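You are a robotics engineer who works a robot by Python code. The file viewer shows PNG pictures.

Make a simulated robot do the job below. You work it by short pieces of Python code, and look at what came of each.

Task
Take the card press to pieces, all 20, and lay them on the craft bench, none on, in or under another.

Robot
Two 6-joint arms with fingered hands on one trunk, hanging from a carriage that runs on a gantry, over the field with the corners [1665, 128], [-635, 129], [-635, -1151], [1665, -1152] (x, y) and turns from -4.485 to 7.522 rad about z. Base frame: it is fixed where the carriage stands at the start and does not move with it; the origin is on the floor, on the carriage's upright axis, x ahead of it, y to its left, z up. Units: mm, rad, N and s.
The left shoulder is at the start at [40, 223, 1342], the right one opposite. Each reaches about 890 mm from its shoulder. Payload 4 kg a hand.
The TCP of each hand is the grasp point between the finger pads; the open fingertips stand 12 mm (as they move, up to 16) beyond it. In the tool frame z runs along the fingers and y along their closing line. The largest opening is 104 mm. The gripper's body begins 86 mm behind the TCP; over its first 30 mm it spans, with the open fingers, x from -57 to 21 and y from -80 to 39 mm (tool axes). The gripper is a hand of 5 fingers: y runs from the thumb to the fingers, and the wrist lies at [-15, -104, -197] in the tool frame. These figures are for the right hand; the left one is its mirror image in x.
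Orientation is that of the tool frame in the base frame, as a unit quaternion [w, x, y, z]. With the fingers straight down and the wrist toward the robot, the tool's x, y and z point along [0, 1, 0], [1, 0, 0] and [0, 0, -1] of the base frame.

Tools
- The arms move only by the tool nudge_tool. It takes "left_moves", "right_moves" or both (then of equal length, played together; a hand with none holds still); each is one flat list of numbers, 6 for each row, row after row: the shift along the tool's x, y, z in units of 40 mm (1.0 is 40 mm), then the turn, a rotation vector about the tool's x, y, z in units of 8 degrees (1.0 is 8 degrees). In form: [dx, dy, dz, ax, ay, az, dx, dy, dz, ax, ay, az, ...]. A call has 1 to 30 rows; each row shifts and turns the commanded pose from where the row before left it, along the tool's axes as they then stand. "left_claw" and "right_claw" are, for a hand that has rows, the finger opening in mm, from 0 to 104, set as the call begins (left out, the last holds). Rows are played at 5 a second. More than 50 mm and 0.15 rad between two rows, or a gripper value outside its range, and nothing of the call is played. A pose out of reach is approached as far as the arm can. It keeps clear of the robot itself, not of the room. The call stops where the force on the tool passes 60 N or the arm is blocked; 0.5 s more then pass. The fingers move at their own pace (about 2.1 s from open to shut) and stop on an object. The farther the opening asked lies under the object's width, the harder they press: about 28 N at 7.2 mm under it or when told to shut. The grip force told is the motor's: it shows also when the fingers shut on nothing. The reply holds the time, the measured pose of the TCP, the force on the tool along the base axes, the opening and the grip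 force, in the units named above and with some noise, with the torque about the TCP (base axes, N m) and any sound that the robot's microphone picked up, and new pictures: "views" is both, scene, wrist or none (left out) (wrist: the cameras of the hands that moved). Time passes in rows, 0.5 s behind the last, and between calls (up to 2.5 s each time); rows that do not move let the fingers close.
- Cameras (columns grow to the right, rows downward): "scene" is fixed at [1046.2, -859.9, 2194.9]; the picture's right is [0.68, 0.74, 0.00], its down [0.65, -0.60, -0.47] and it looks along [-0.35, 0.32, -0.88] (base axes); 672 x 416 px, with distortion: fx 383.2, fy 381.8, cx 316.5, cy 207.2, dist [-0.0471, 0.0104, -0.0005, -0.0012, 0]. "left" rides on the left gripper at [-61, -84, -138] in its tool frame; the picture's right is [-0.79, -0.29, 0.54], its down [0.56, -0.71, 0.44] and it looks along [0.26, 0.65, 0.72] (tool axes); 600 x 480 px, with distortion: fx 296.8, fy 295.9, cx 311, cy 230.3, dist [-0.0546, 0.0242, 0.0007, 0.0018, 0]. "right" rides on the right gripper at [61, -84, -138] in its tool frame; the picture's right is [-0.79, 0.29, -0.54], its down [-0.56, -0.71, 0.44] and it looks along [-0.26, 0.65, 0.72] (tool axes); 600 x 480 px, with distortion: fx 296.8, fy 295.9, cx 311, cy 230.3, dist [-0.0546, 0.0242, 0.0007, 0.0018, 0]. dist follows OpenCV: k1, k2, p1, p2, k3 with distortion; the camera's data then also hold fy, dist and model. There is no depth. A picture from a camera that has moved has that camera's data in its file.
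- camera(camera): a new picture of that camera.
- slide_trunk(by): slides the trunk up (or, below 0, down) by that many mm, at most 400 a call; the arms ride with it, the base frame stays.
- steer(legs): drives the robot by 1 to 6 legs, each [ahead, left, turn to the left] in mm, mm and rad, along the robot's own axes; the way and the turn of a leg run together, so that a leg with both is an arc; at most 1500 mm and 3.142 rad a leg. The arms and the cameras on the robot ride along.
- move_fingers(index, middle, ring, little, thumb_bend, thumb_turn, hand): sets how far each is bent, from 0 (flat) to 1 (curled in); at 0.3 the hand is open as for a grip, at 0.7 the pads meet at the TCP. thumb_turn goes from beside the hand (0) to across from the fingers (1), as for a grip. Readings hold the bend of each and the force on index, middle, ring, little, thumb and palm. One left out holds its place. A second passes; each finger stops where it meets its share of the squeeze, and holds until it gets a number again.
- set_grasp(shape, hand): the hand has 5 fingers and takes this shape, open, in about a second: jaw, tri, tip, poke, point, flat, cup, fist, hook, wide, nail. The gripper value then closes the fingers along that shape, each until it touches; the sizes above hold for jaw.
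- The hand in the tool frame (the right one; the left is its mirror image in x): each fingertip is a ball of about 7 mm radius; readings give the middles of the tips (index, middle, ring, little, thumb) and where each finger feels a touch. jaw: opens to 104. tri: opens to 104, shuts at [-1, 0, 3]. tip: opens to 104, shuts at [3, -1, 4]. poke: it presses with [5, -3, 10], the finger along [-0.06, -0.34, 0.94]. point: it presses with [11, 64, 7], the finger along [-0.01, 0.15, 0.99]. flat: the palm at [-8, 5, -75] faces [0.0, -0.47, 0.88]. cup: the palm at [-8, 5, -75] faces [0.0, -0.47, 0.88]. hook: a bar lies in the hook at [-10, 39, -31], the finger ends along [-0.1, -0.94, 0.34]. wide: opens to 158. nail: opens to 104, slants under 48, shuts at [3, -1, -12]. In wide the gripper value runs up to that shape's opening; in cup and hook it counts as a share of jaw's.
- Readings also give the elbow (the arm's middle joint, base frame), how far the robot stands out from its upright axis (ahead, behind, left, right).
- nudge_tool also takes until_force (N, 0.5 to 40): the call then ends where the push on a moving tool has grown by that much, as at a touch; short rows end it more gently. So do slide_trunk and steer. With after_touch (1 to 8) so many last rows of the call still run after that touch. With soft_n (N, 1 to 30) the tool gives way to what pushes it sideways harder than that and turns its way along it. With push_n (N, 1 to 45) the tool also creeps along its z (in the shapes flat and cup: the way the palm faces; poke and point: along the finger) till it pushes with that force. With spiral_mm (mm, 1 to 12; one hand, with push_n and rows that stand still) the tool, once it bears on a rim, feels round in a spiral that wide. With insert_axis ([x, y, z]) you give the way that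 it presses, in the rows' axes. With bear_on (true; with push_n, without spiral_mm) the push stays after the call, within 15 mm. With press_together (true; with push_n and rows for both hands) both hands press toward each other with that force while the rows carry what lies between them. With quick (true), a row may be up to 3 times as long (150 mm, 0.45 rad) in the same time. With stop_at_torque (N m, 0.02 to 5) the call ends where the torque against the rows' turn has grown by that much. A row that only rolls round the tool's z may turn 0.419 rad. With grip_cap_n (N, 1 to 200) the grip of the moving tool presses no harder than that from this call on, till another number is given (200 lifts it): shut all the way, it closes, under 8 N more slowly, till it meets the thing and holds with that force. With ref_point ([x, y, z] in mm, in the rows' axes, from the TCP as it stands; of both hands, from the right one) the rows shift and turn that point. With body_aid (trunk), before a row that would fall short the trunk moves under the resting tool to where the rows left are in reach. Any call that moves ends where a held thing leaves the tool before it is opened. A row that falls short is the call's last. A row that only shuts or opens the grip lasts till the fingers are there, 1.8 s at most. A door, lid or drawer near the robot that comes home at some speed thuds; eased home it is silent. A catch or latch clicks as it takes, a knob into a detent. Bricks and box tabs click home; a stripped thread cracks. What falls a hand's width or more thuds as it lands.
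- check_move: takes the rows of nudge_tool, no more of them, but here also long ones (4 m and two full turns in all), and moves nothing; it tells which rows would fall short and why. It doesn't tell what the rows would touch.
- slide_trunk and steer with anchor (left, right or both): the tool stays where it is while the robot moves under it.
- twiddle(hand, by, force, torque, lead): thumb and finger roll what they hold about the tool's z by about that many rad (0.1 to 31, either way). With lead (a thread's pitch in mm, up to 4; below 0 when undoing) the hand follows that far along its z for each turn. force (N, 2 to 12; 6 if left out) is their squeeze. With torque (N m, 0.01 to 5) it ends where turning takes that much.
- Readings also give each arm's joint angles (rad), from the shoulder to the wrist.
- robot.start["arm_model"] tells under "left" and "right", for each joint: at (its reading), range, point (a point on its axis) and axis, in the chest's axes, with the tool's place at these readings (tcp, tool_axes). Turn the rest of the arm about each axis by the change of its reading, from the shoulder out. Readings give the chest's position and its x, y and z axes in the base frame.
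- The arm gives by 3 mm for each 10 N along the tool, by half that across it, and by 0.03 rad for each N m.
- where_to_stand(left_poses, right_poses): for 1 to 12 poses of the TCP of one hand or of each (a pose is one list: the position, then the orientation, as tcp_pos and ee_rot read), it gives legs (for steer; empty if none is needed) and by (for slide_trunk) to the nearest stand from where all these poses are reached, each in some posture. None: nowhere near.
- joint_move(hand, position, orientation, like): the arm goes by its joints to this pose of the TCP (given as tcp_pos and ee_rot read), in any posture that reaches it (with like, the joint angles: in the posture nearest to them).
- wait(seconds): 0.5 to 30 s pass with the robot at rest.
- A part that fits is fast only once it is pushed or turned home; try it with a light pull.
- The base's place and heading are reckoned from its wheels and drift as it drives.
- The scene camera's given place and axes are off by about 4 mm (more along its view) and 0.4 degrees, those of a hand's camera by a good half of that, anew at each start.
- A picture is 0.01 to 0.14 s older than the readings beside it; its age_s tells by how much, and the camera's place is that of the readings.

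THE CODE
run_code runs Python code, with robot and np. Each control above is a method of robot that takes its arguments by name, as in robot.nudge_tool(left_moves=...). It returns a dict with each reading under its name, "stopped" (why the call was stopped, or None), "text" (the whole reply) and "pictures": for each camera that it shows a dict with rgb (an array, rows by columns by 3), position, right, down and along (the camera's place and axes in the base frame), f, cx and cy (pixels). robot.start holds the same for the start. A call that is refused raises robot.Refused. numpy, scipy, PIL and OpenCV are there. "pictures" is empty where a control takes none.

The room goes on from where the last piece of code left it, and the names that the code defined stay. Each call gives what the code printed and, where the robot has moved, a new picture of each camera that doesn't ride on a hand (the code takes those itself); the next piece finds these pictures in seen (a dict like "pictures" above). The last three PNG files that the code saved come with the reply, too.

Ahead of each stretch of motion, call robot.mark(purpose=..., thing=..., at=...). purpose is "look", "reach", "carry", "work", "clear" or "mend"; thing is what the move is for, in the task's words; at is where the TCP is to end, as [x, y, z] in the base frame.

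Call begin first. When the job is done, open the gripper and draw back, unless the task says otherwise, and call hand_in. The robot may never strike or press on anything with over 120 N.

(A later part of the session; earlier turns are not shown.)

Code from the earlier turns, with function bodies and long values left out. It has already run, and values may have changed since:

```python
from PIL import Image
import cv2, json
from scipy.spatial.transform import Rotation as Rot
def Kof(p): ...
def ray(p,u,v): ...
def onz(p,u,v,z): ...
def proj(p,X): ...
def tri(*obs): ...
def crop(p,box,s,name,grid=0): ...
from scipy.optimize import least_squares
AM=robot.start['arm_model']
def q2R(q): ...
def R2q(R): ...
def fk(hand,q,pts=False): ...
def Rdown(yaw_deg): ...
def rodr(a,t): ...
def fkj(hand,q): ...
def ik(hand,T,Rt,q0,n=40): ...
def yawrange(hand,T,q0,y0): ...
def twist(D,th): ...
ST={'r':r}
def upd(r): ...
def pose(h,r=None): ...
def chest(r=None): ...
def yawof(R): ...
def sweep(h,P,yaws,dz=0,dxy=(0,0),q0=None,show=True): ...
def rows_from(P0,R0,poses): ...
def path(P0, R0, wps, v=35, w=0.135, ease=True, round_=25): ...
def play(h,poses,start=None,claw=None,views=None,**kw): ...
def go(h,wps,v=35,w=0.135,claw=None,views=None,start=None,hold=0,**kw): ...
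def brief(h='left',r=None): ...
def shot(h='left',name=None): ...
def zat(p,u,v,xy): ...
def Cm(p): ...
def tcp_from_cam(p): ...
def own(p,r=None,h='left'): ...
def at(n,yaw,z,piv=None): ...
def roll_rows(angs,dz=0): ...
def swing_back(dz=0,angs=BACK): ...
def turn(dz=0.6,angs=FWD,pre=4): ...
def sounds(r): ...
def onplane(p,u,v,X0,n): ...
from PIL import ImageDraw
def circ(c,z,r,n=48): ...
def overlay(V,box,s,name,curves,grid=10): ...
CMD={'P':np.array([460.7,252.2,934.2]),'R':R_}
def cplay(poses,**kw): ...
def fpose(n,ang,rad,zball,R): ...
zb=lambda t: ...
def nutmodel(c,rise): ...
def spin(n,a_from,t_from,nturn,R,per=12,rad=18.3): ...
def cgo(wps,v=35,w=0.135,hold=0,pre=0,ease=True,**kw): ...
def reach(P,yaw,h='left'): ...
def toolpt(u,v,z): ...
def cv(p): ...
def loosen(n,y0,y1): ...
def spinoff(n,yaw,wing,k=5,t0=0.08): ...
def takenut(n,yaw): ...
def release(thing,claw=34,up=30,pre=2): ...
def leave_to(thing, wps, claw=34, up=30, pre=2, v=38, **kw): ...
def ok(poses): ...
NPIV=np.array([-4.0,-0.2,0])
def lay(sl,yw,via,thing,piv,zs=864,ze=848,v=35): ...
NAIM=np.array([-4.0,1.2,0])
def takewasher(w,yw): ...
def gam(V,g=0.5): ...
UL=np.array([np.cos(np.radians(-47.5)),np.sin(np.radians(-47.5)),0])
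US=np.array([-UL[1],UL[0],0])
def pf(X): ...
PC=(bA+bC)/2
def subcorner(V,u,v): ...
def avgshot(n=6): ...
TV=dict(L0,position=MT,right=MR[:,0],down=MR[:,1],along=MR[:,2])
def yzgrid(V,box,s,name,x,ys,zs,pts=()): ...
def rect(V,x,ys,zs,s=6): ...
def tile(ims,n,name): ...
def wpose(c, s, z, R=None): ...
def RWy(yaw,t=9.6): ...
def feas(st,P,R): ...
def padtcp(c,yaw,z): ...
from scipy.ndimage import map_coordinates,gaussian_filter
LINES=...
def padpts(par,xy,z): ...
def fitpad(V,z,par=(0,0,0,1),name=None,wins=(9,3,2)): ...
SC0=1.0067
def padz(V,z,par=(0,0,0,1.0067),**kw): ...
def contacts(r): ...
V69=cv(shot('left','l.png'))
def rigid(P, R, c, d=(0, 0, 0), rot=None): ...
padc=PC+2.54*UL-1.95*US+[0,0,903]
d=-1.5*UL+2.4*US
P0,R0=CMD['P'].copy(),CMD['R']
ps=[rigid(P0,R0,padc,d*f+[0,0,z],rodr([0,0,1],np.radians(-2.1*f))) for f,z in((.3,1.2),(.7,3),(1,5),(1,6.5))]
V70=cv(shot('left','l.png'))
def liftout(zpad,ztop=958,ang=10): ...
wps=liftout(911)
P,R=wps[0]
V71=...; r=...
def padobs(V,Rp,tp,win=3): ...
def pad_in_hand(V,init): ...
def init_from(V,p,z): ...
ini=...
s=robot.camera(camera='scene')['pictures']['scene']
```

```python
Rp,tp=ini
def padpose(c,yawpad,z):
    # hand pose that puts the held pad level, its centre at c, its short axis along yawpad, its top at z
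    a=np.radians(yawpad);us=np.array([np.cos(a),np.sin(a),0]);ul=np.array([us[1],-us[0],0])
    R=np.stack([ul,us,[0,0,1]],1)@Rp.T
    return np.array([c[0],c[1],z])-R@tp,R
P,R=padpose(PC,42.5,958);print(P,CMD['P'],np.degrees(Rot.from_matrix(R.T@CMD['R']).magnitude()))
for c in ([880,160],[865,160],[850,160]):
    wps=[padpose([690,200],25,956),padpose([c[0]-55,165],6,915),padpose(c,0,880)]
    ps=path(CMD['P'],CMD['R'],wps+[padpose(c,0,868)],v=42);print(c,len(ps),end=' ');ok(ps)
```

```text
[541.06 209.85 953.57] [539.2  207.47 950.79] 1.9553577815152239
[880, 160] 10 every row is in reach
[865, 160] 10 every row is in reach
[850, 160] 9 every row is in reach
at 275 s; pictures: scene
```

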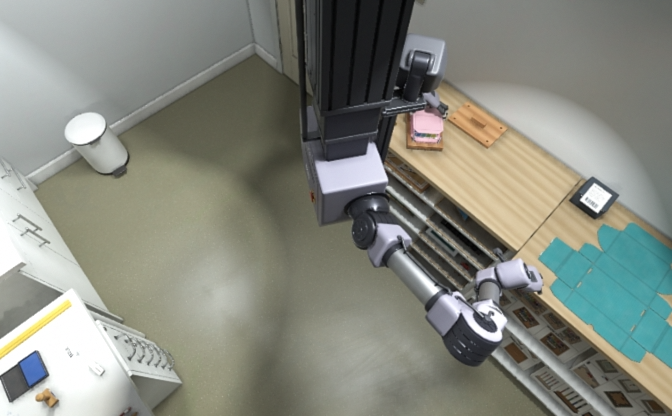

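```python
c=[880,160]
wps=[padpose([760,185],14,954),padpose([860,162],2,908),padpose(c,0,886)]
robot.mark(purpose='carry',thing='pad',at=[float(x) for x in padpose(c,0,870)[0]])
ps=path(CMD['P'],CMD['R'],wps,v=44,w=0.14)+[padpose(c,0,876),padpose(c,0,870.5)]
if ok(ps):
    r=cplay(ps);brief();print(contacts(r))
    V72=cv(shot('left','b.png'))
    robot.mark(purpose='clear',thing='pad',at=[float(x) for x in CMD['P']+[0,0,30]])
    r=upd(robot.move_fingers(thumb_bend=0.3,hand='left'));brief();print(r['left_fingertips'],r.get('left_touch'))
    V73=cv(shot('left','l.png'))
```

```text
every row is in reach
t 277.9 P [861.1 166.9 867.2] yaw -1.4 z [-0.17 -0.01 -0.98] w 122.1 grip 4.0 F [0.4, -0.7, 1.1] T [0.02, -0.13, 0.0] ff [2.8, 1.9, 0.1, 0.0, 3.3, 0.0]
[('idx', 0.2, 2.8), ('mid', -5.3, 1.9), ('thb', 0.4, 3.3)]
t 278.9 P [861.1 166.9 867.2] yaw -1.4 z [-0.17 -0.01 -0.98] w 126.6 grip 0.7 F [0.9, -0.5, 1.4] T [0.08, -0.11, -0.04] ff [0.0, 1.2, 0.1, 0.1, 0.0, 0.1]
[[-14.4, 86.3, -18.6], [9.7, 85.5, -16.1], [24.6, -16.0, -48.4], [40.0, -17.1, -52.8], [-3.6, -53.9, 3.4]] [None, [12.9, 89.9, -8.9], None, None, None]
at 279 s; pictures: scene, b.png, l.png
```

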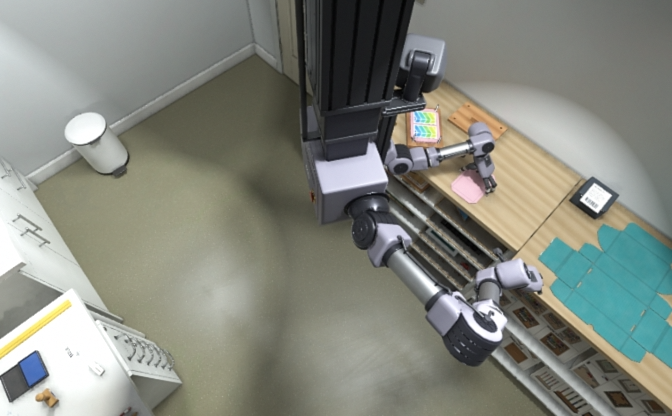

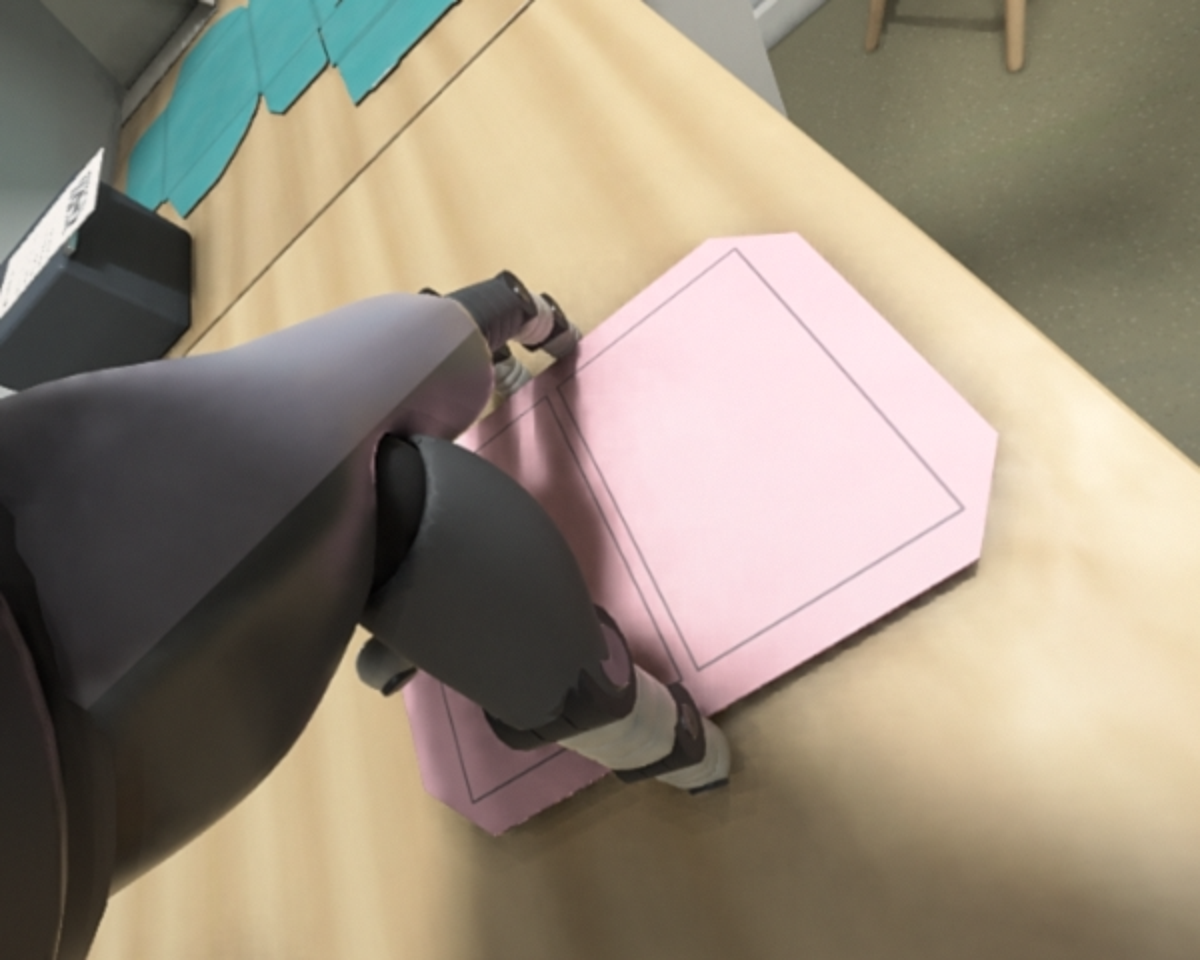

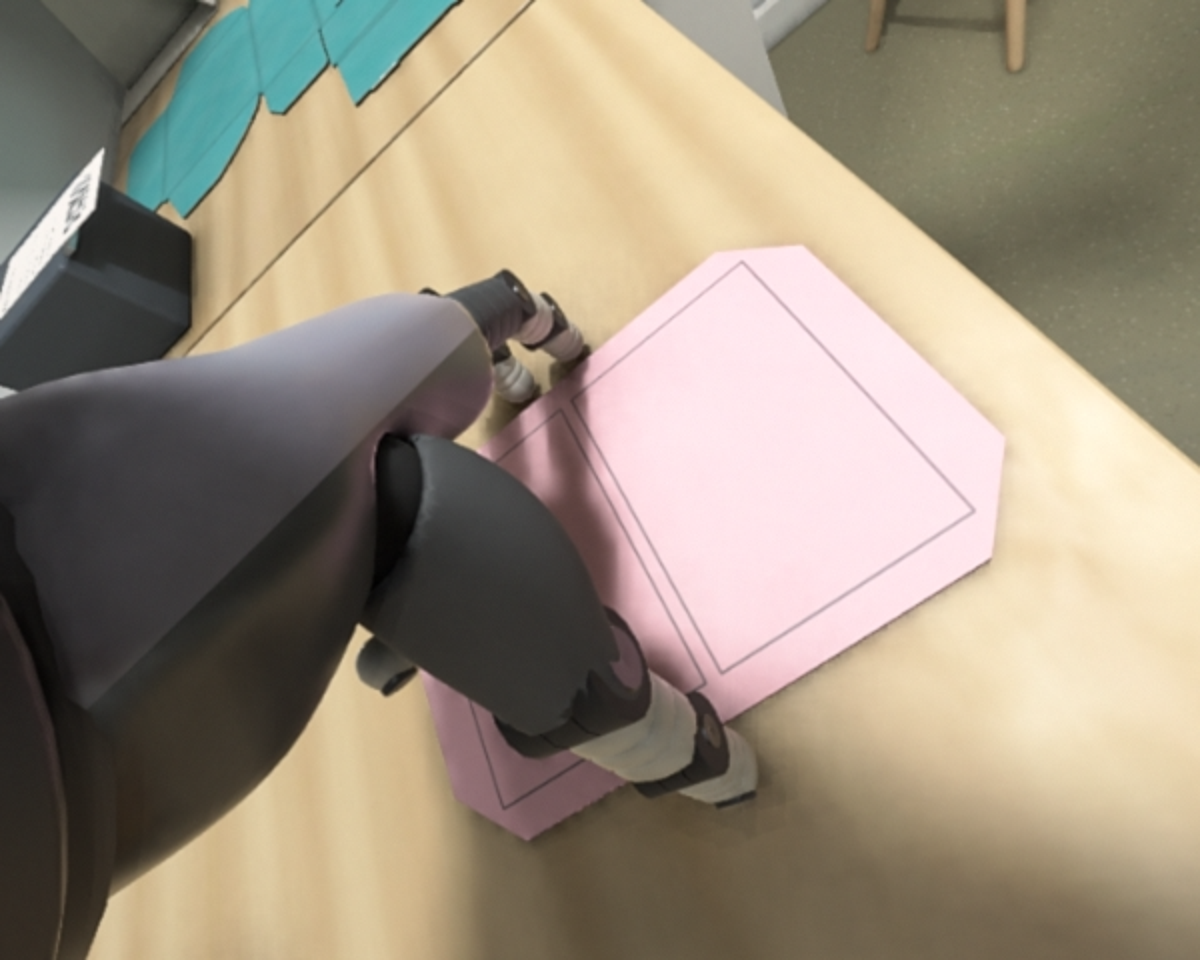

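```python
r=robot.camera(camera='scene');print(r['text'][:1500])
S=r['pictures']['scene']
Image.fromarray(S['rgb']).resize((1344,832),Image.LANCZOS).save('s.png')
r=robot.camera(camera='left');Image.fromarray(r['pictures']['left']['rgb']).resize((1200,960),Image.LANCZOS).save('l.png')
```

```text
taken
at 279 s; pictures: s.png, l.png
```

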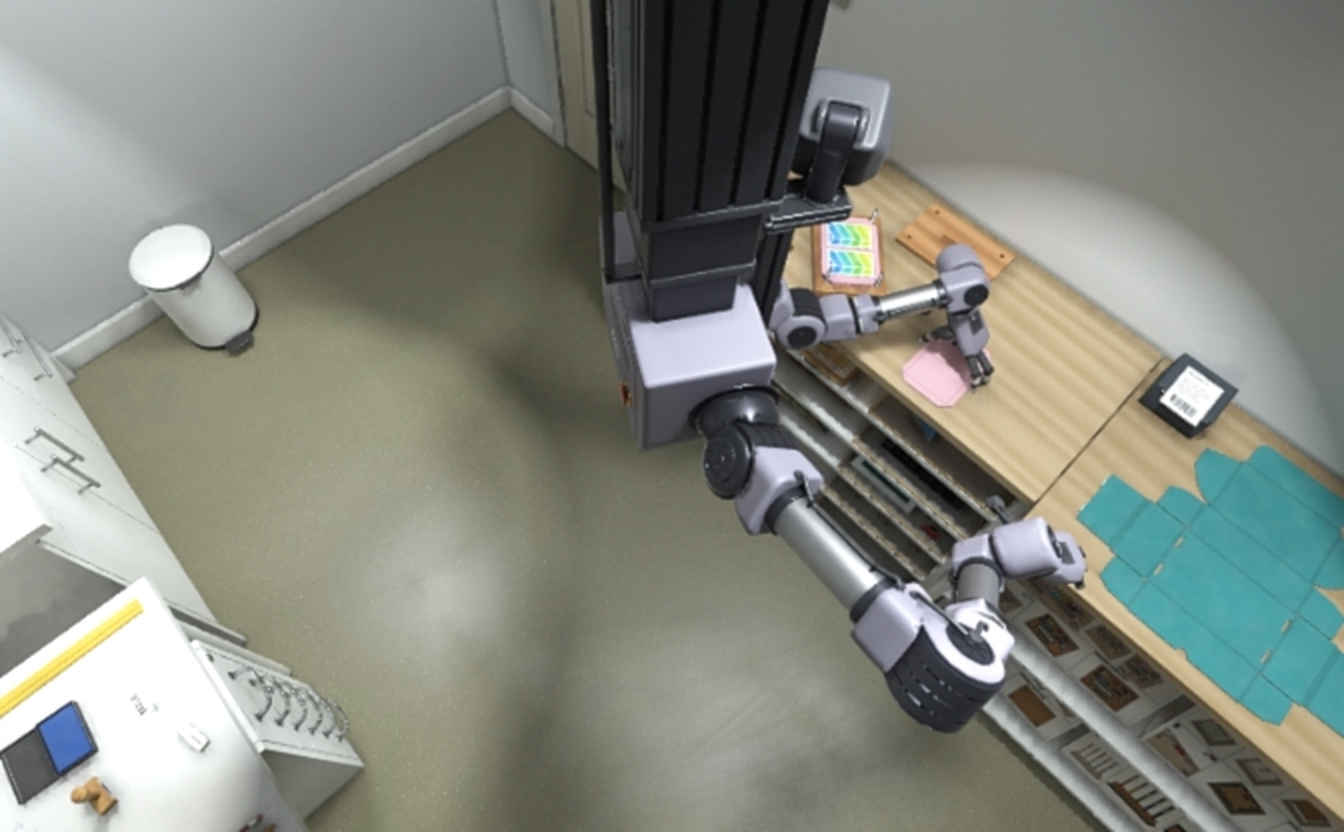

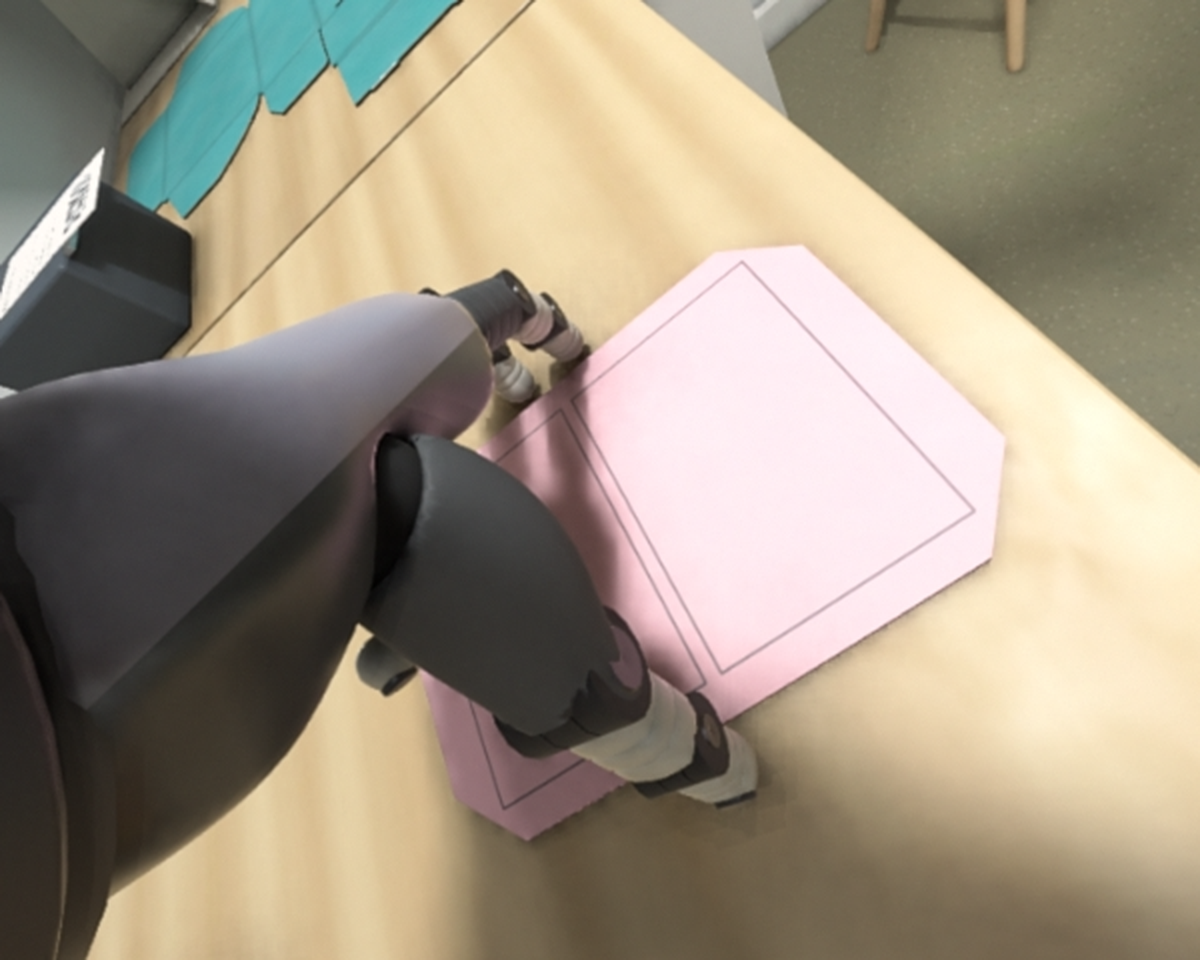

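```python
def avgscene(n=8):
    ps=[robot.camera(camera='scene')['pictures']['scene'] for i in range(n)];q=dict(ps[-1]);q['rgb']=np.mean([p['rgb'] for p in ps],0).round().astype(np.uint8);return q
SS=avgscene()
def ortho(V,z,c,ux,uy,hx,hy,s,name=None,grid=10):
    xs=np.arange(-hx,hx,1/s);ys=np.arange(hy,-hy,-1/s);X,Y=np.meshgrid(xs,ys)
    P=np.array([c[0],c[1],z])+X.reshape(-1,1)*ux+Y.reshape(-1,1)*uy
    uv=proj(V,P).reshape(X.shape+(2,)).astype(np.float32)
    im=cv2.remap(V['rgb'],uv[...,0],uv[...,1],cv2.INTER_CUBIC)
    if name:
        I=Image.fromarray(im);d=ImageDraw.Draw(I)
        for x in range(-int(hx//grid)*grid,int(hx)+1,grid):
            d.line([((x+hx)*s,0),((x+hx)*s,8)],fill='red');d.text(((x+hx)*s+2,8),str(x),fill='red')
        for y in range(-int(hy//grid)*grid,int(hy)+1,grid):
            d.line([(0,(hy-y)*s),(8,(hy-y)*s)],fill='red');d.text((10,(hy-y)*s-5),str(y),fill='red')
        I.save(name)
    return im
ortho(SS,900,PC,UL,US,125,95,4,'o.png')
V=avgshot(6);crop(V,(220,120,400,420),4,'c.png',20)
r=ST['r'];print(r['text'][-2500:])
st=(632,-394,60.3,1279)
for sx in (39,-39):
    c=PC+sx*UL
    print(sx,[(yw,round(feas(st,[c[0],c[1],895],Rdown(yw)),2)) for yw in (-47.5,0,42.5,90,132.5)])
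```

```text
time_s: 278.9
left_tcp_pos: [861.1, 166.9, 867.2]
left_ee_rot: [-0.058, 0.713, 0.696, -0.065]
left_ft_force: [0.9, -0.5, 1.4]
left_mean force: [0.06, -0.13, 1.05]
left_wrist_torque: [0.08, -0.11, -0.04]
left_width: 126.6
left_finger_force: 0.7
left_shape: fingers
left_bend: [0.11, 0.14, 0.92, 0.92, 0.35, 0.96]
left_finger forces: [0.0, 1.2, 0.1, 0.1, 0.0, 0.1]
left_fingertips: [[-14.4, 86.3, -18.6], [9.7, 85.5, -16.1], [24.6, -16.0, -48.4], [40.0, -17.1, -52.8], [-3.6, -53.9, 3.4]]
left_touch: [-, [12.9, 89.9, -8.9], -, -, -]
left_joint angles: [0.668, -0.267, 0.0, 1.196, 0.169, -1.599, -0.901]
left_elbow: [651.9, -94.7, 1039.6]
right_tcp_pos: [1210.6, -167.3, 1023.6]
right_ee_rot: [0.0, 0.259, 0.966, 0.0]
right_ft_force: [0.3, 0.0, 0.3]
right_mean force: [-0.04, -0.3, 0.08]
right_wrist_torque: [-0.01, -0.01, 0.03]
right_width: 103.5
right_finger_force: 0.0
right_shape: jaw
right_bend: [0.3, 0.3, 0.3, 0.3, 0.3, 0.98]
right_finger forces: [0.0, 0.1, 0.1, 0.0, 0.0, 0.0]
right_fingertips: [[11.2, 57.8, 2.5], [-10.6, 58.5, 3.7], [-31.0, 59.6, 0.0], [-55.1, 54.7, -18.1], [-0.3, -58.6, 2.3]]
right_joint angles: [-0.569, 1.991, 0.0, 2.197, 0.634, -0.567, 1.463]
right_elbow: [1168.3, -539.9, 1380.7]
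trunk travel left (down, up): [-612.0, 188.0]
robot x, y, heading: [632.3, -394.3, 1.052]
stands out: [675.0, 94.0, 291.0, 617.0]
chest position: [631.5, -394.9, 1279.2]
chest axes: [[0.4996, 0.8663, 0.0001], [-0.8663, 0.4996, 0.0], [-0.0001, -0.0001, 1.0]]
39 [(-47.5, -1), (0, np.float64(0.36)), (42.5, np.float64(0.51)), (90, np.float64(0.19)), (132.5, np.float64(0.03))]
-39 [(-47.5, -1), (0, np.float64(0.38)), (42.5, np.float64(0.52)), (90, np.float64(0.45)), (132.5, np.float64(0.23))]
at 279 s; pictures: o.png, c.png
```

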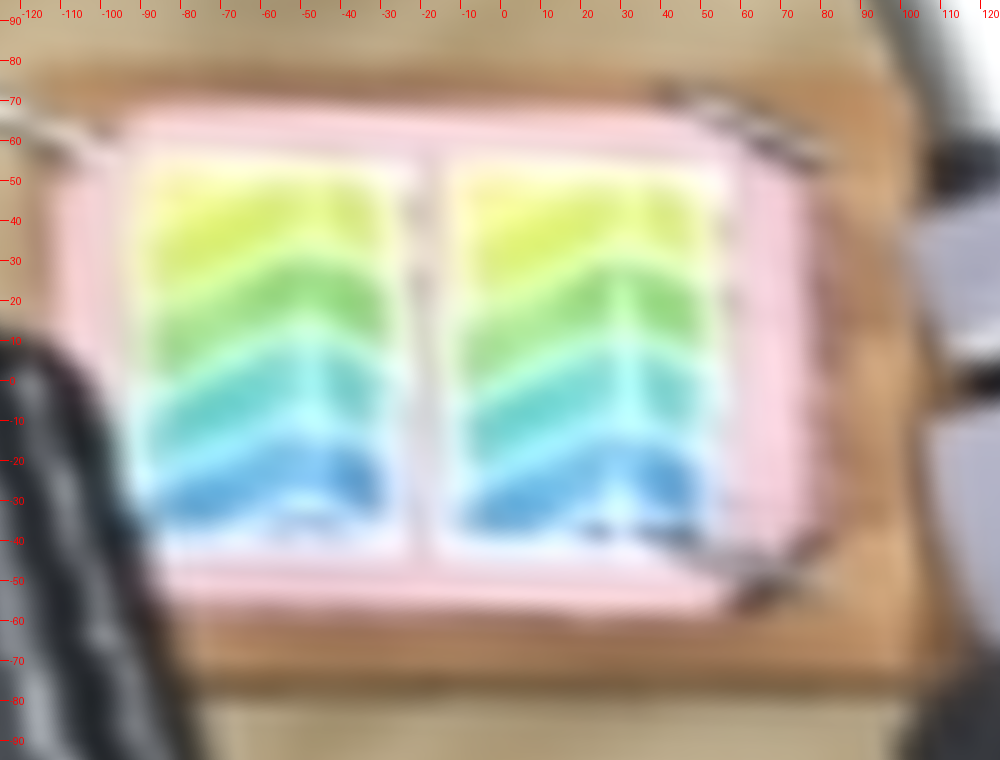

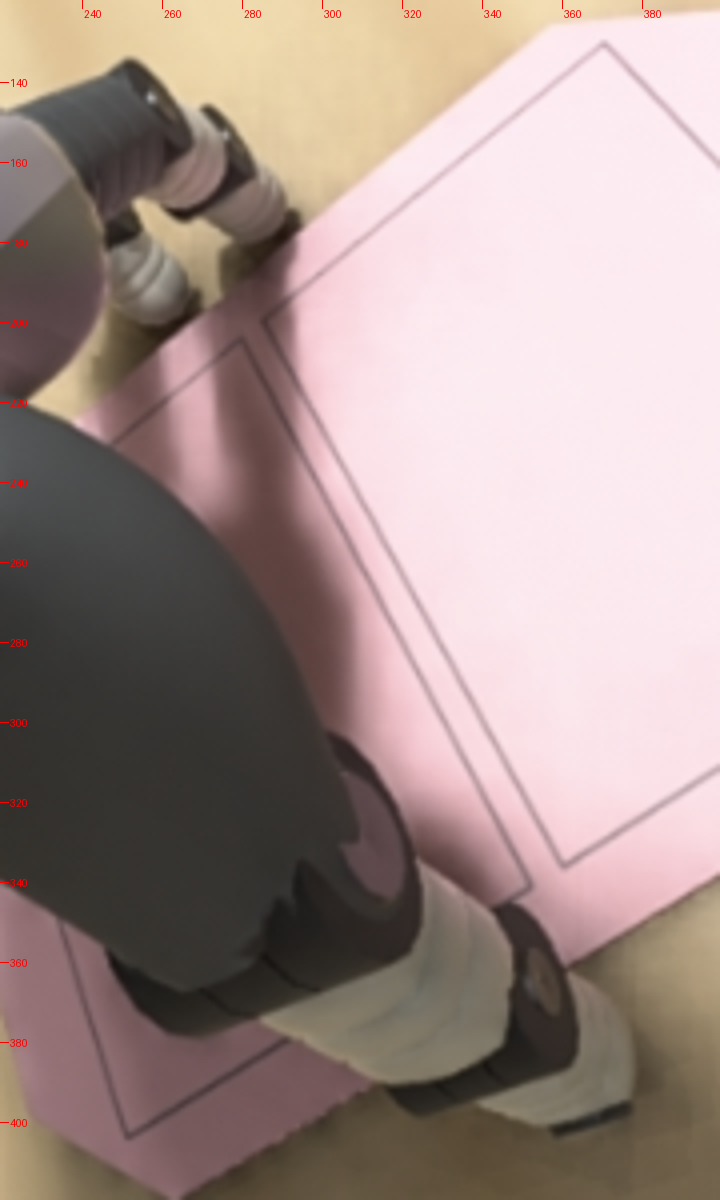

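```python
def qat(st,P,R):
    x,y,hd,z=st;C=rodr([0,0,1],np.radians(hd));c=np.array([x,y,z])
    q,e=ik('left',C.T@(np.array(P)-c),C.T@R,np.array([0.4,0.3,0,1.4,0.4,-1.3,-0.4]),30);return q.round(2),round(e,2)
for z in (1240,1279,1340,1400):
    st=(632,-394,60.3,z)
    for sx in (39,-39):
        c=PC+sx*UL;print(z,sx,qat(st,[c[0],c[1],895],Rdown(132.5)))
print([ (j['range']) for j in AM['left']['joints']] if 'joints' in AM['left'] else AM['left'])
st=(632,-394,60.3,1279)
for pt in [(755,100),(755,190),(750,285),(870,300),(440,410),(545,410),(440,485),(490,440),(255,160)]:
    print(pt,[(yw,round(float(feas(st,[pt[0],pt[1],856],Rdown(yw))),2)) for yw in (0,30,60,90,110,132.5)])
```

```text
1240 39 (array([ 0.33, -0.12,  0.  ,  1.78, -0.76, -1.81,  0.98]), 0.0)
1240 -39 (array([ 0.39,  0.11,  0.  ,  1.7 , -0.52, -1.81,  1.03]), 0.0)
1279 39 (array([ 0.28, -0.12,  0.  ,  1.73, -0.74, -1.73,  1.06]), 0.0)
1279 -39 (array([ 0.33,  0.1 ,  0.  ,  1.64, -0.52, -1.72,  1.09]), 0.0)
1340 39 (array([ 0.21, -0.11,  0.  ,  1.6 , -0.72, -1.58,  1.18]), 0.0)
1340 -39 (array([ 0.28,  0.09,  0.  ,  1.51, -0.52, -1.56,  1.19]), 0.0)
1400 39 (array([ 0.18, -0.09,  0.  ,  1.45, -0.71, -1.44,  1.3 ]), 0.0)
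1400 -39 (array([ 0.26,  0.08,  0.  ,  1.35, -0.54, -1.4 ,  1.29]), 0.0)
{'at': [0.85696, 0.48398, 0.0, 1.70885, 0.50213, -1.90363, 0.06789], 'range': [[-1.15192, 2.96706], [-0.40143, 2.56563], [0.0, 0.0], [0.03491, 2.51327], [-2.86234, 2.86234], [-2.00713, 2.00713], [-3.00197, 3.00197]], 'point': [[40.0, 152.4, 0.0], [40.0, 223.0, 0.0], [109.1, 271.0, -59.8], [290.1, 383.1, -176.5], [367.9, 390.7, -108.9], [488.1, 439.7, 67.7], [521.2, 439.7, 23.7]], 'axis': [[0.0, -1.0, 0.0], [0.6547, 0.0, 0.7559], [0.0, 0.0, 0.0], [0.3517, -0.8852, -0.3046], [-0.5564, 0.064, -0.8284], [-0.0541, -0.9977, -0.0408], [-0.6019, 0.0, 0.7986]], 'slides': [False, False, False, False, False, False, False], 'tcp': [592.6, 424.7, -129.6], 'tool_axes': [[-0.0001, 1.0, 0.0], [1.0, 0.0001, 0.0001], [0.0001, 0.0, -1.0]]}
(755, 100) [(0, 0.01), (30, -0.15), (60, -1.0), (90, -1.0), (110, -1.0), (132.5, -1.0)]
(755, 190) [(0, 0.33), (30, 0.23), (60, 0.08), (90, -0.03), (110, -0.06), (132.5, -0.06)]
(750, 285) [(0, 0.44), (30, 0.37), (60, 0.25), (90, 0.15), (110, 0.11), (132.5, 0.1)]
(870, 300) [(0, -1.0), (30, 0.2), (60, 0.1), (90, 0.04), (110, -1.0), (132.5, -1.0)]
(440, 410) [(0, -1.0), (30, -1.0), (60, 0.56), (90, 0.65), (110, 0.68), (132.5, 0.49)]
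(545, 410) [(0, -1.0), (30, 0.23), (60, 0.65), (90, 0.62), (110, 0.55), (132.5, 0.29)]
(440, 485) [(0, -1.0), (30, -1.0), (60, -1.0), (90, -1.0), (110, -1.0), (132.5, -1.0)]
(490, 440) [(0, -1.0), (30, -1.0), (60, 0.38), (90, 0.49), (110, 0.38), (132.5, 0.05)]
(255, 160) [(0, -1.0), (30, -1.0), (60, -1.0), (90, -1.0), (110, -1.0), (132.5, -1.0)]
at 279 s; pictures: none, as the robot has not moved
```

```python
cF=PC-39*UL;cN=PC+39*UL
P0,R0=CMD['P'].copy(),CMD['R']
hov=at(cF,132.5,960,NAIM)
wps=[(P0+[0,0,35],R0),(np.array([790,205,960.]),RWy(25,6)),(np.array([660,250,975.]),RWy(80,2)),hov]
ps=path(P0,R0,wps,38,0.14);print(len(ps),NAIM,NPIV)
if ok(ps):
    robot.mark(purpose='reach',thing='first card',at=[float(x) for x in at(cF,132.5,897,NAIM)[0]])
    r=cplay(ps);brief()
    r=upd(robot.set_grasp(shape='nail',hand='left'));print(r['left_fingertips'],r['left_bend'],r['left_joint angles'])
    V74=avgshot(6);Image.fromarray(V74['rgb']).resize((1200,960),Image.BICUBIC).save('l.png')
    ortho(V74,900,PC,UL,US,125,95,4.5,'o.png')
```

```text
19 [-4.   1.2  0. ] [-4.  -0.2  0. ]
every row is in reach
t 283.2 P [530.3 247.  960.4] yaw 132.9 z [ 0. -0. -1.] w 131.9 grip 0.1 F [0.6, 0.4, 0.4] T [0.0, 0.01, 0.03] ff [0.1, 0.0, 0.1, 0.0, 0.0, 0.0]
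[[-10.6, 57.8, 2.5], [10.1, -4.2, -43.9], [26.0, -7.8, -53.9], [42.4, -10.5, -62.2], [0.1, -59.3, 1.7]] [0.3, 0.91, 0.95, 0.96, 0.3, 0.98] [0.419, 0.127, 0.0, 1.745, -0.515, -1.885, 1.0]
at 284 s; pictures: scene, l.png, o.png
```

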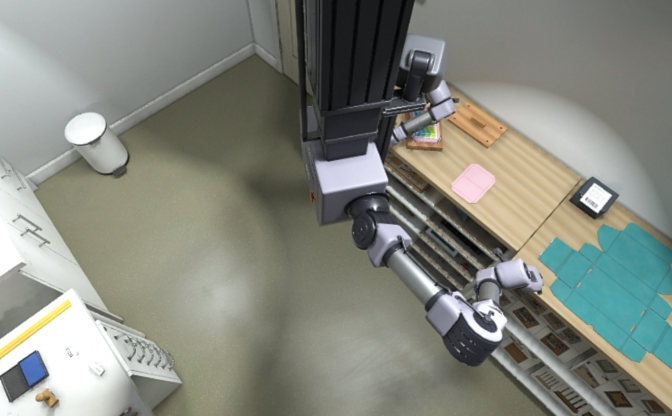

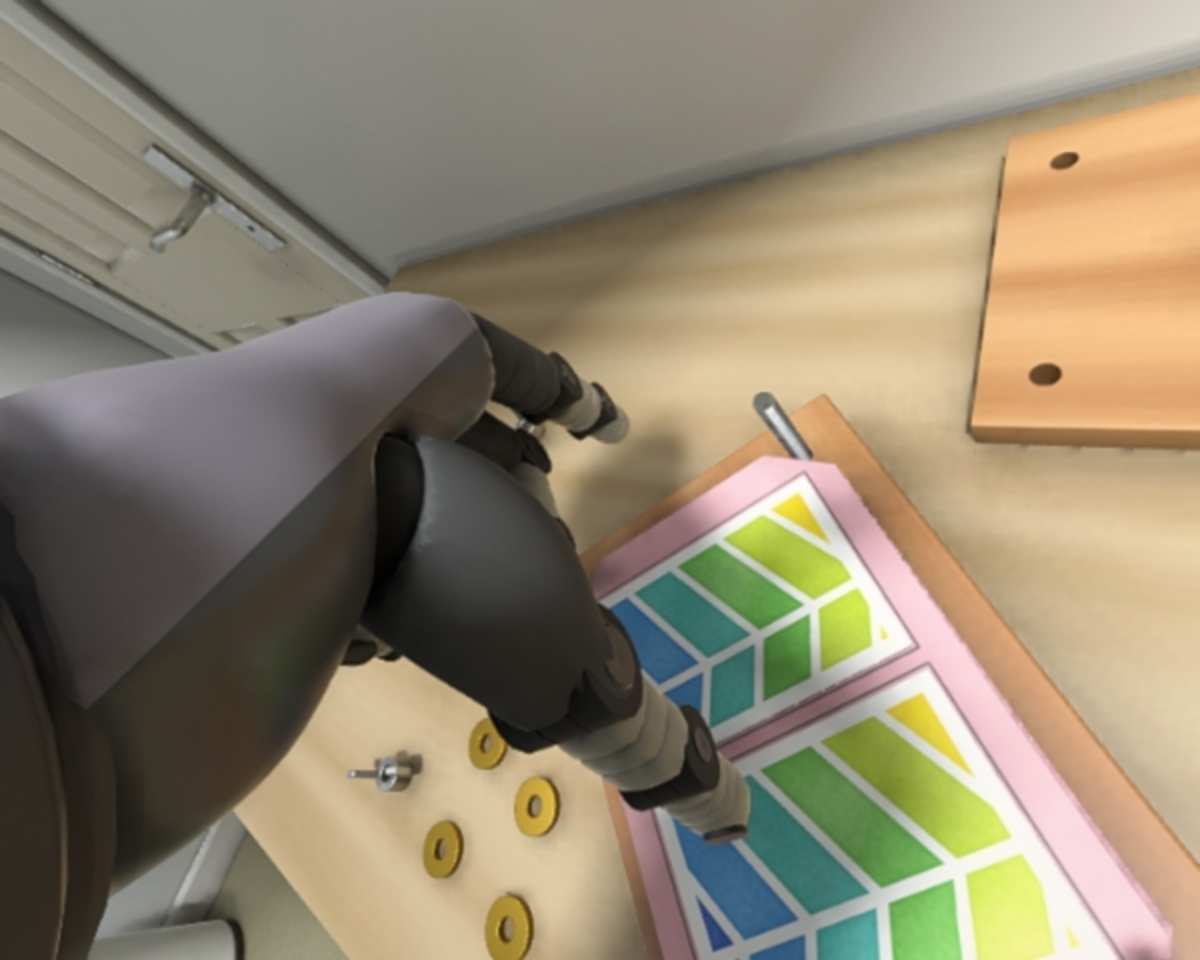

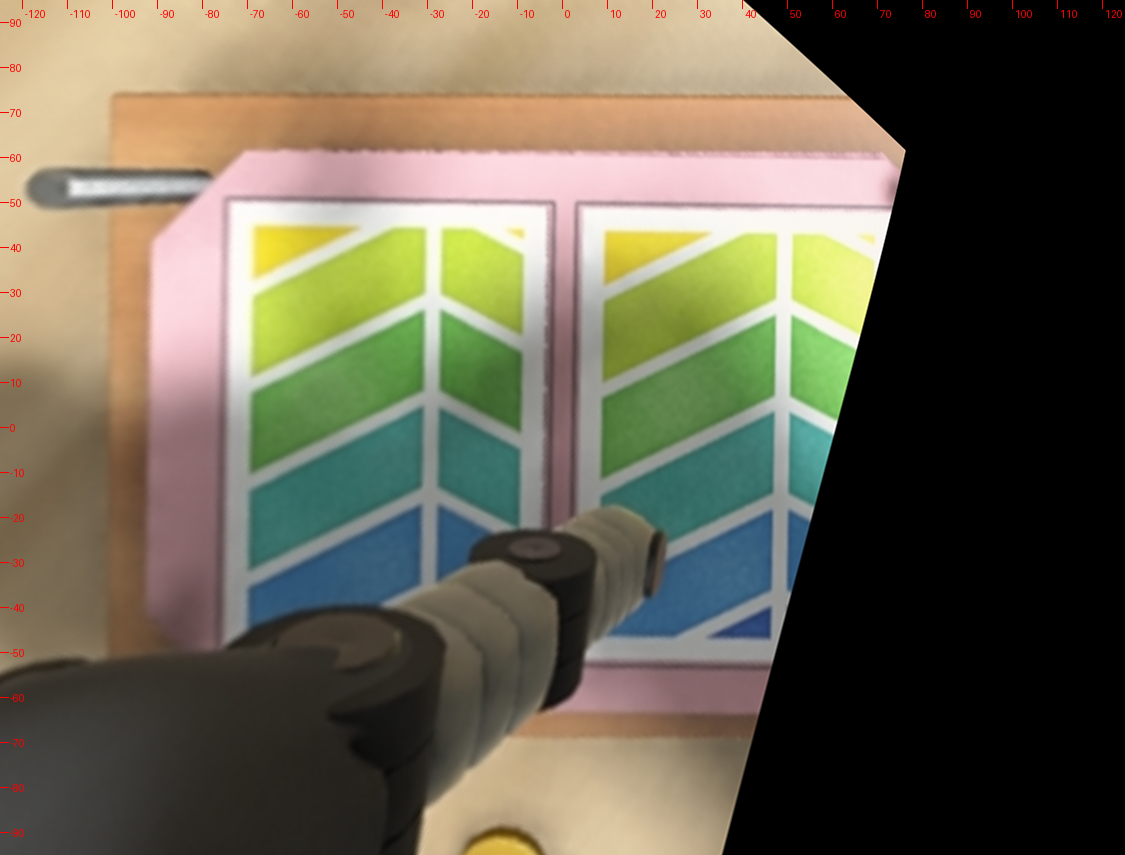

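```python
V74=avgshot(16)
crop(V74,(370,220,500,400),7,'c.png',10)
ortho(V74,900,PC+40*US,UL,US,25,25,20,'o.png',5)
crop(V74,(470,380,600,480),8,'c2.png',10)
print(padz(V74,900))
```

```text
(array([-0.37, -1.36, -0.87]), np.float64(899.3954462814947), 81, 0.17)
at 284 s; pictures: c.png, o.png, c2.png
```

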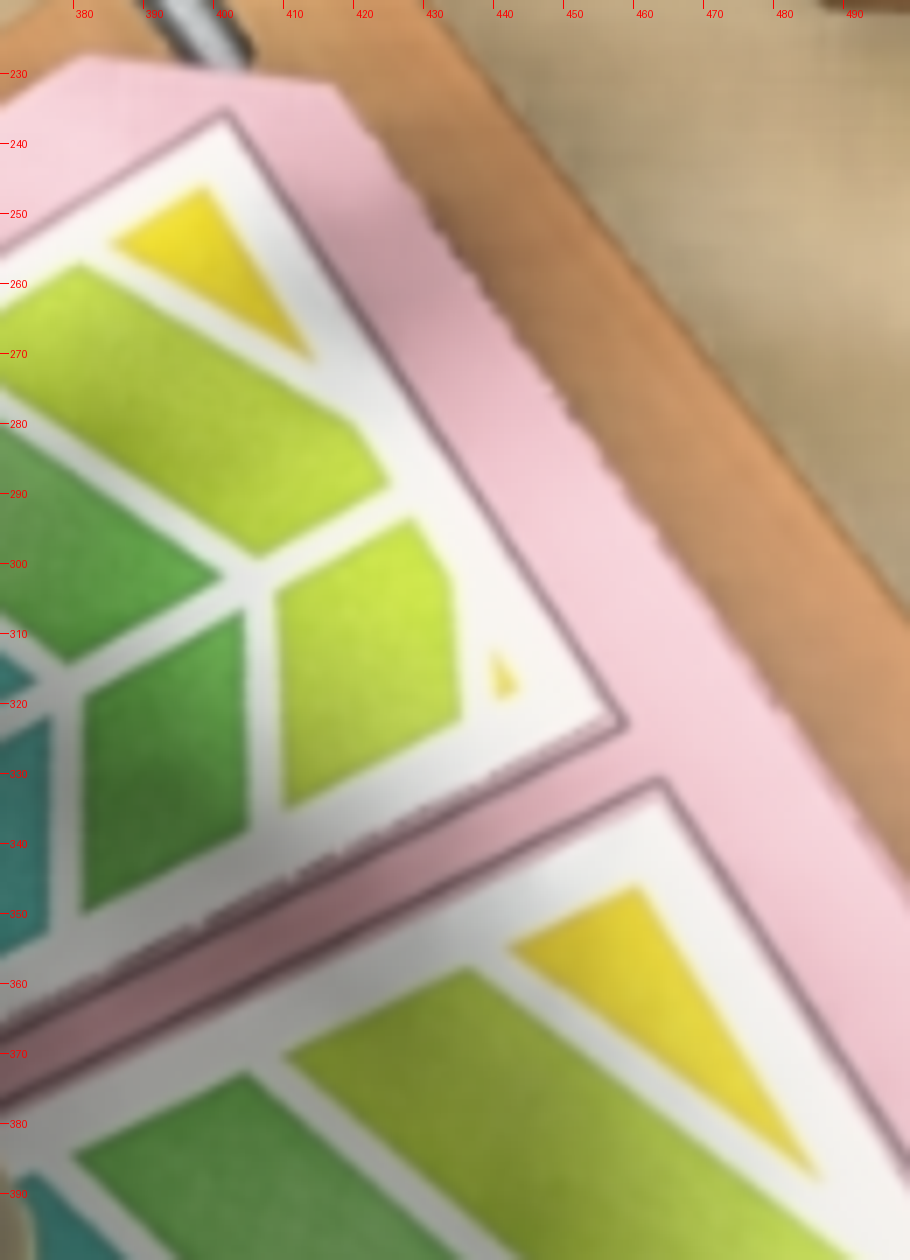

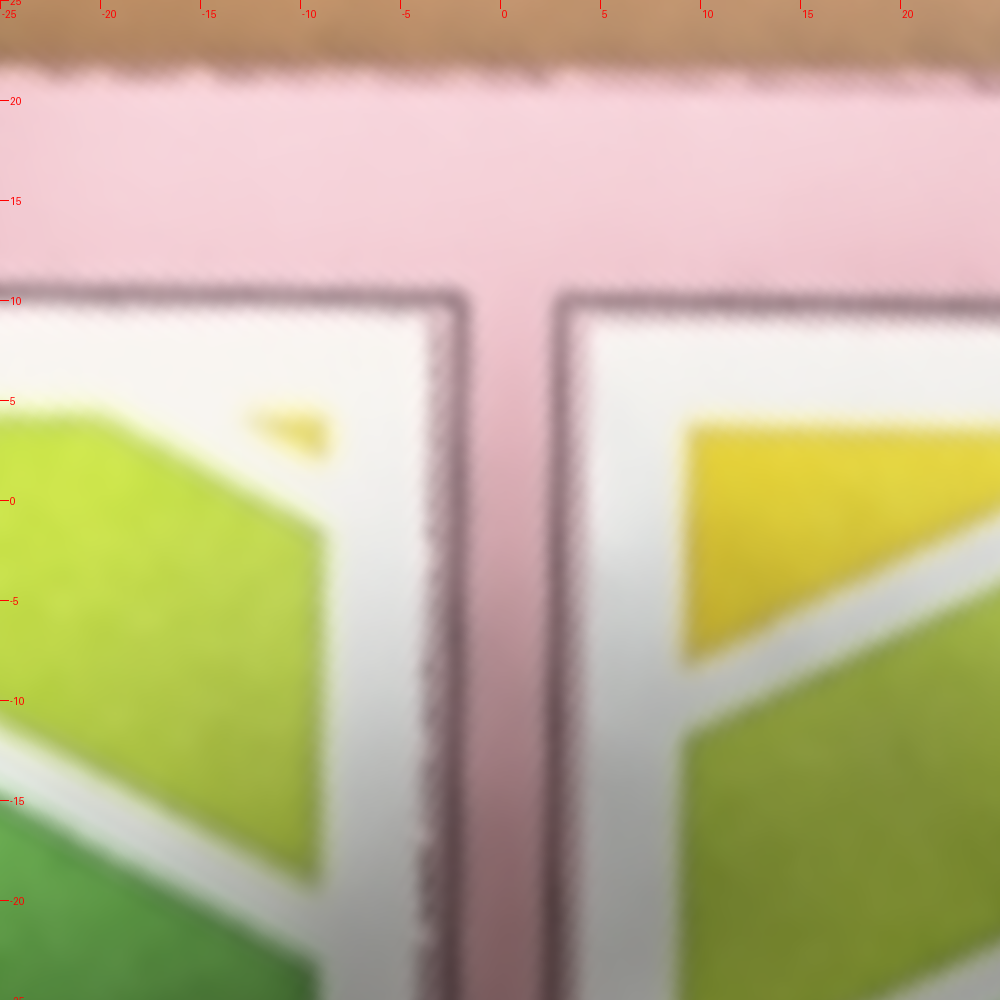

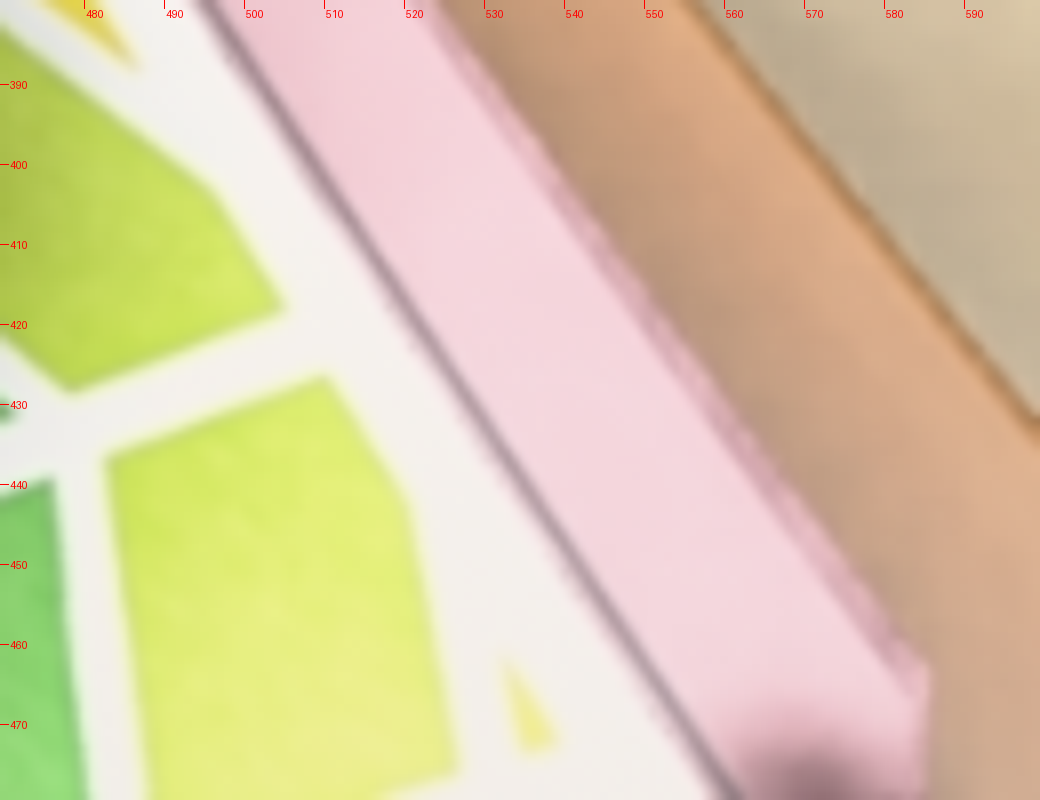

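```python
cF=PC-39.5*UL-0.8*US
r=cgo([at(cF,131.6,914,np.array([-4,0,0.]))],v=16,claw=62,hold=3);brief();print(r['left_fingertips'],r['left_bend'])
V75=avgshot(10);crop(V75,(250,170,450,400),5,'c.png',10)
print(padz(V75,899.4))
```

```text
t 285.6 P [528.8 247.2 913.2] yaw 131.8 z [ 0.  0. -1.] w 62.4 grip 0.0 F [1.0, 0.9, 0.7] T [-0.01, 0.0, 0.0] ff [0.0, 0.1, 0.0, 0.1, 0.0, 0.0]
[[-9.0, 37.7, -2.4], [10.4, -4.8, -47.2], [25.9, -6.5, -54.8], [42.6, -9.9, -61.7], [-0.2, -38.5, -3.9]] [0.5, 0.93, 0.95, 0.96, 0.38, 1.0]
(array([-0.89, -1.36, -0.72]), np.float64(899.8695556346045), 68, 0.17)
at 286 s; pictures: scene, c.png
```

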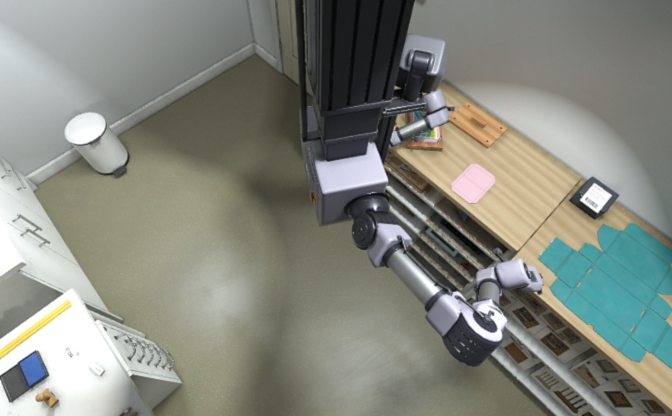

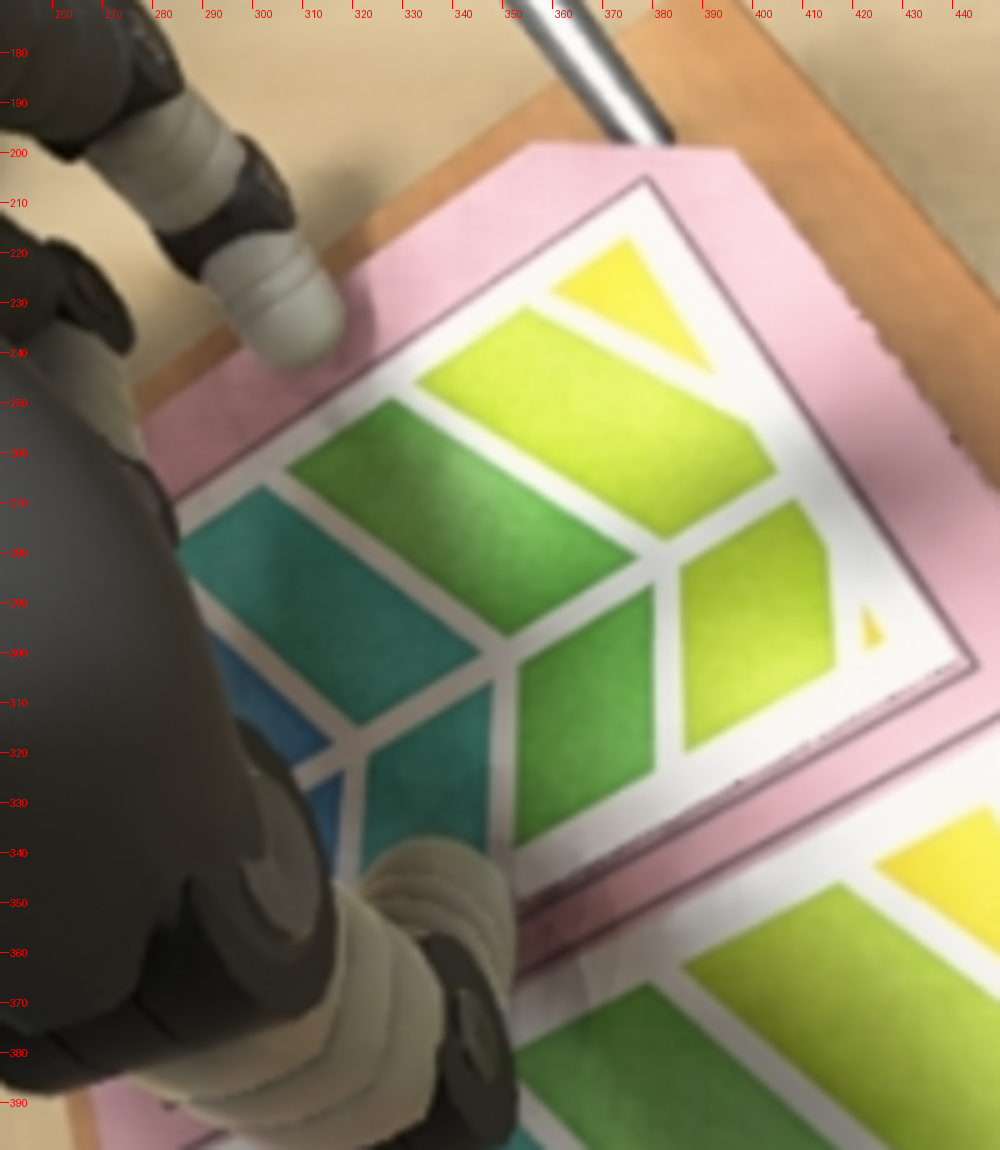

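```python
def onx(u,v,x):
    o,d=ray(TV,u,v);return (o+d*(x-o[0])/d[0]).round(1)
print(proj(TV,[[-9,37.7,-2.4],[-0.2,-38.5,-3.9]]))
for x in (-6,-7,-8,-9): print('thumb DIP',x,onx(344.5,377,x))
for x in (-15,-16,-17,-18): print('idx DIP',x,onx(304,207,x))
print('open:',[onx(351,371,x) for x in (-7,-8)],[onx(302,200,x) for x in (-17,-18)])
overlay(V75,(250,170,400,420),5,'c.png',[(np.array([V75['tcp']+V75['R']@np.array(t)]),'red') for t in [(-9,37.7,-2.4),(-0.2,-38.5,-3.9)]])
```

```text
[[307.69 233.41]
 [336.37 354.55]]
thumb DIP -6 [ -6.  -52.6 -16.7]
thumb DIP -7 [ -7.  -53.2 -18.9]
thumb DIP -8 [ -8.  -53.8 -21.1]
thumb DIP -9 [ -9.  -54.3 -23.4]
idx DIP -15 [-15.   55.2  -6.5]
idx DIP -16 [-16.   52.2  -9.3]
idx DIP -17 [-17.   49.1 -12.2]
idx DIP -18 [-18.   46.1 -15.1]
open: [array([ -7. , -50. , -10.3]), array([ -8. , -50.6, -12.7])] [array([-17. ,  57.5, -10.5]), array([-18. ,  54.2, -13.4])]
at 286 s; pictures: c.png
```

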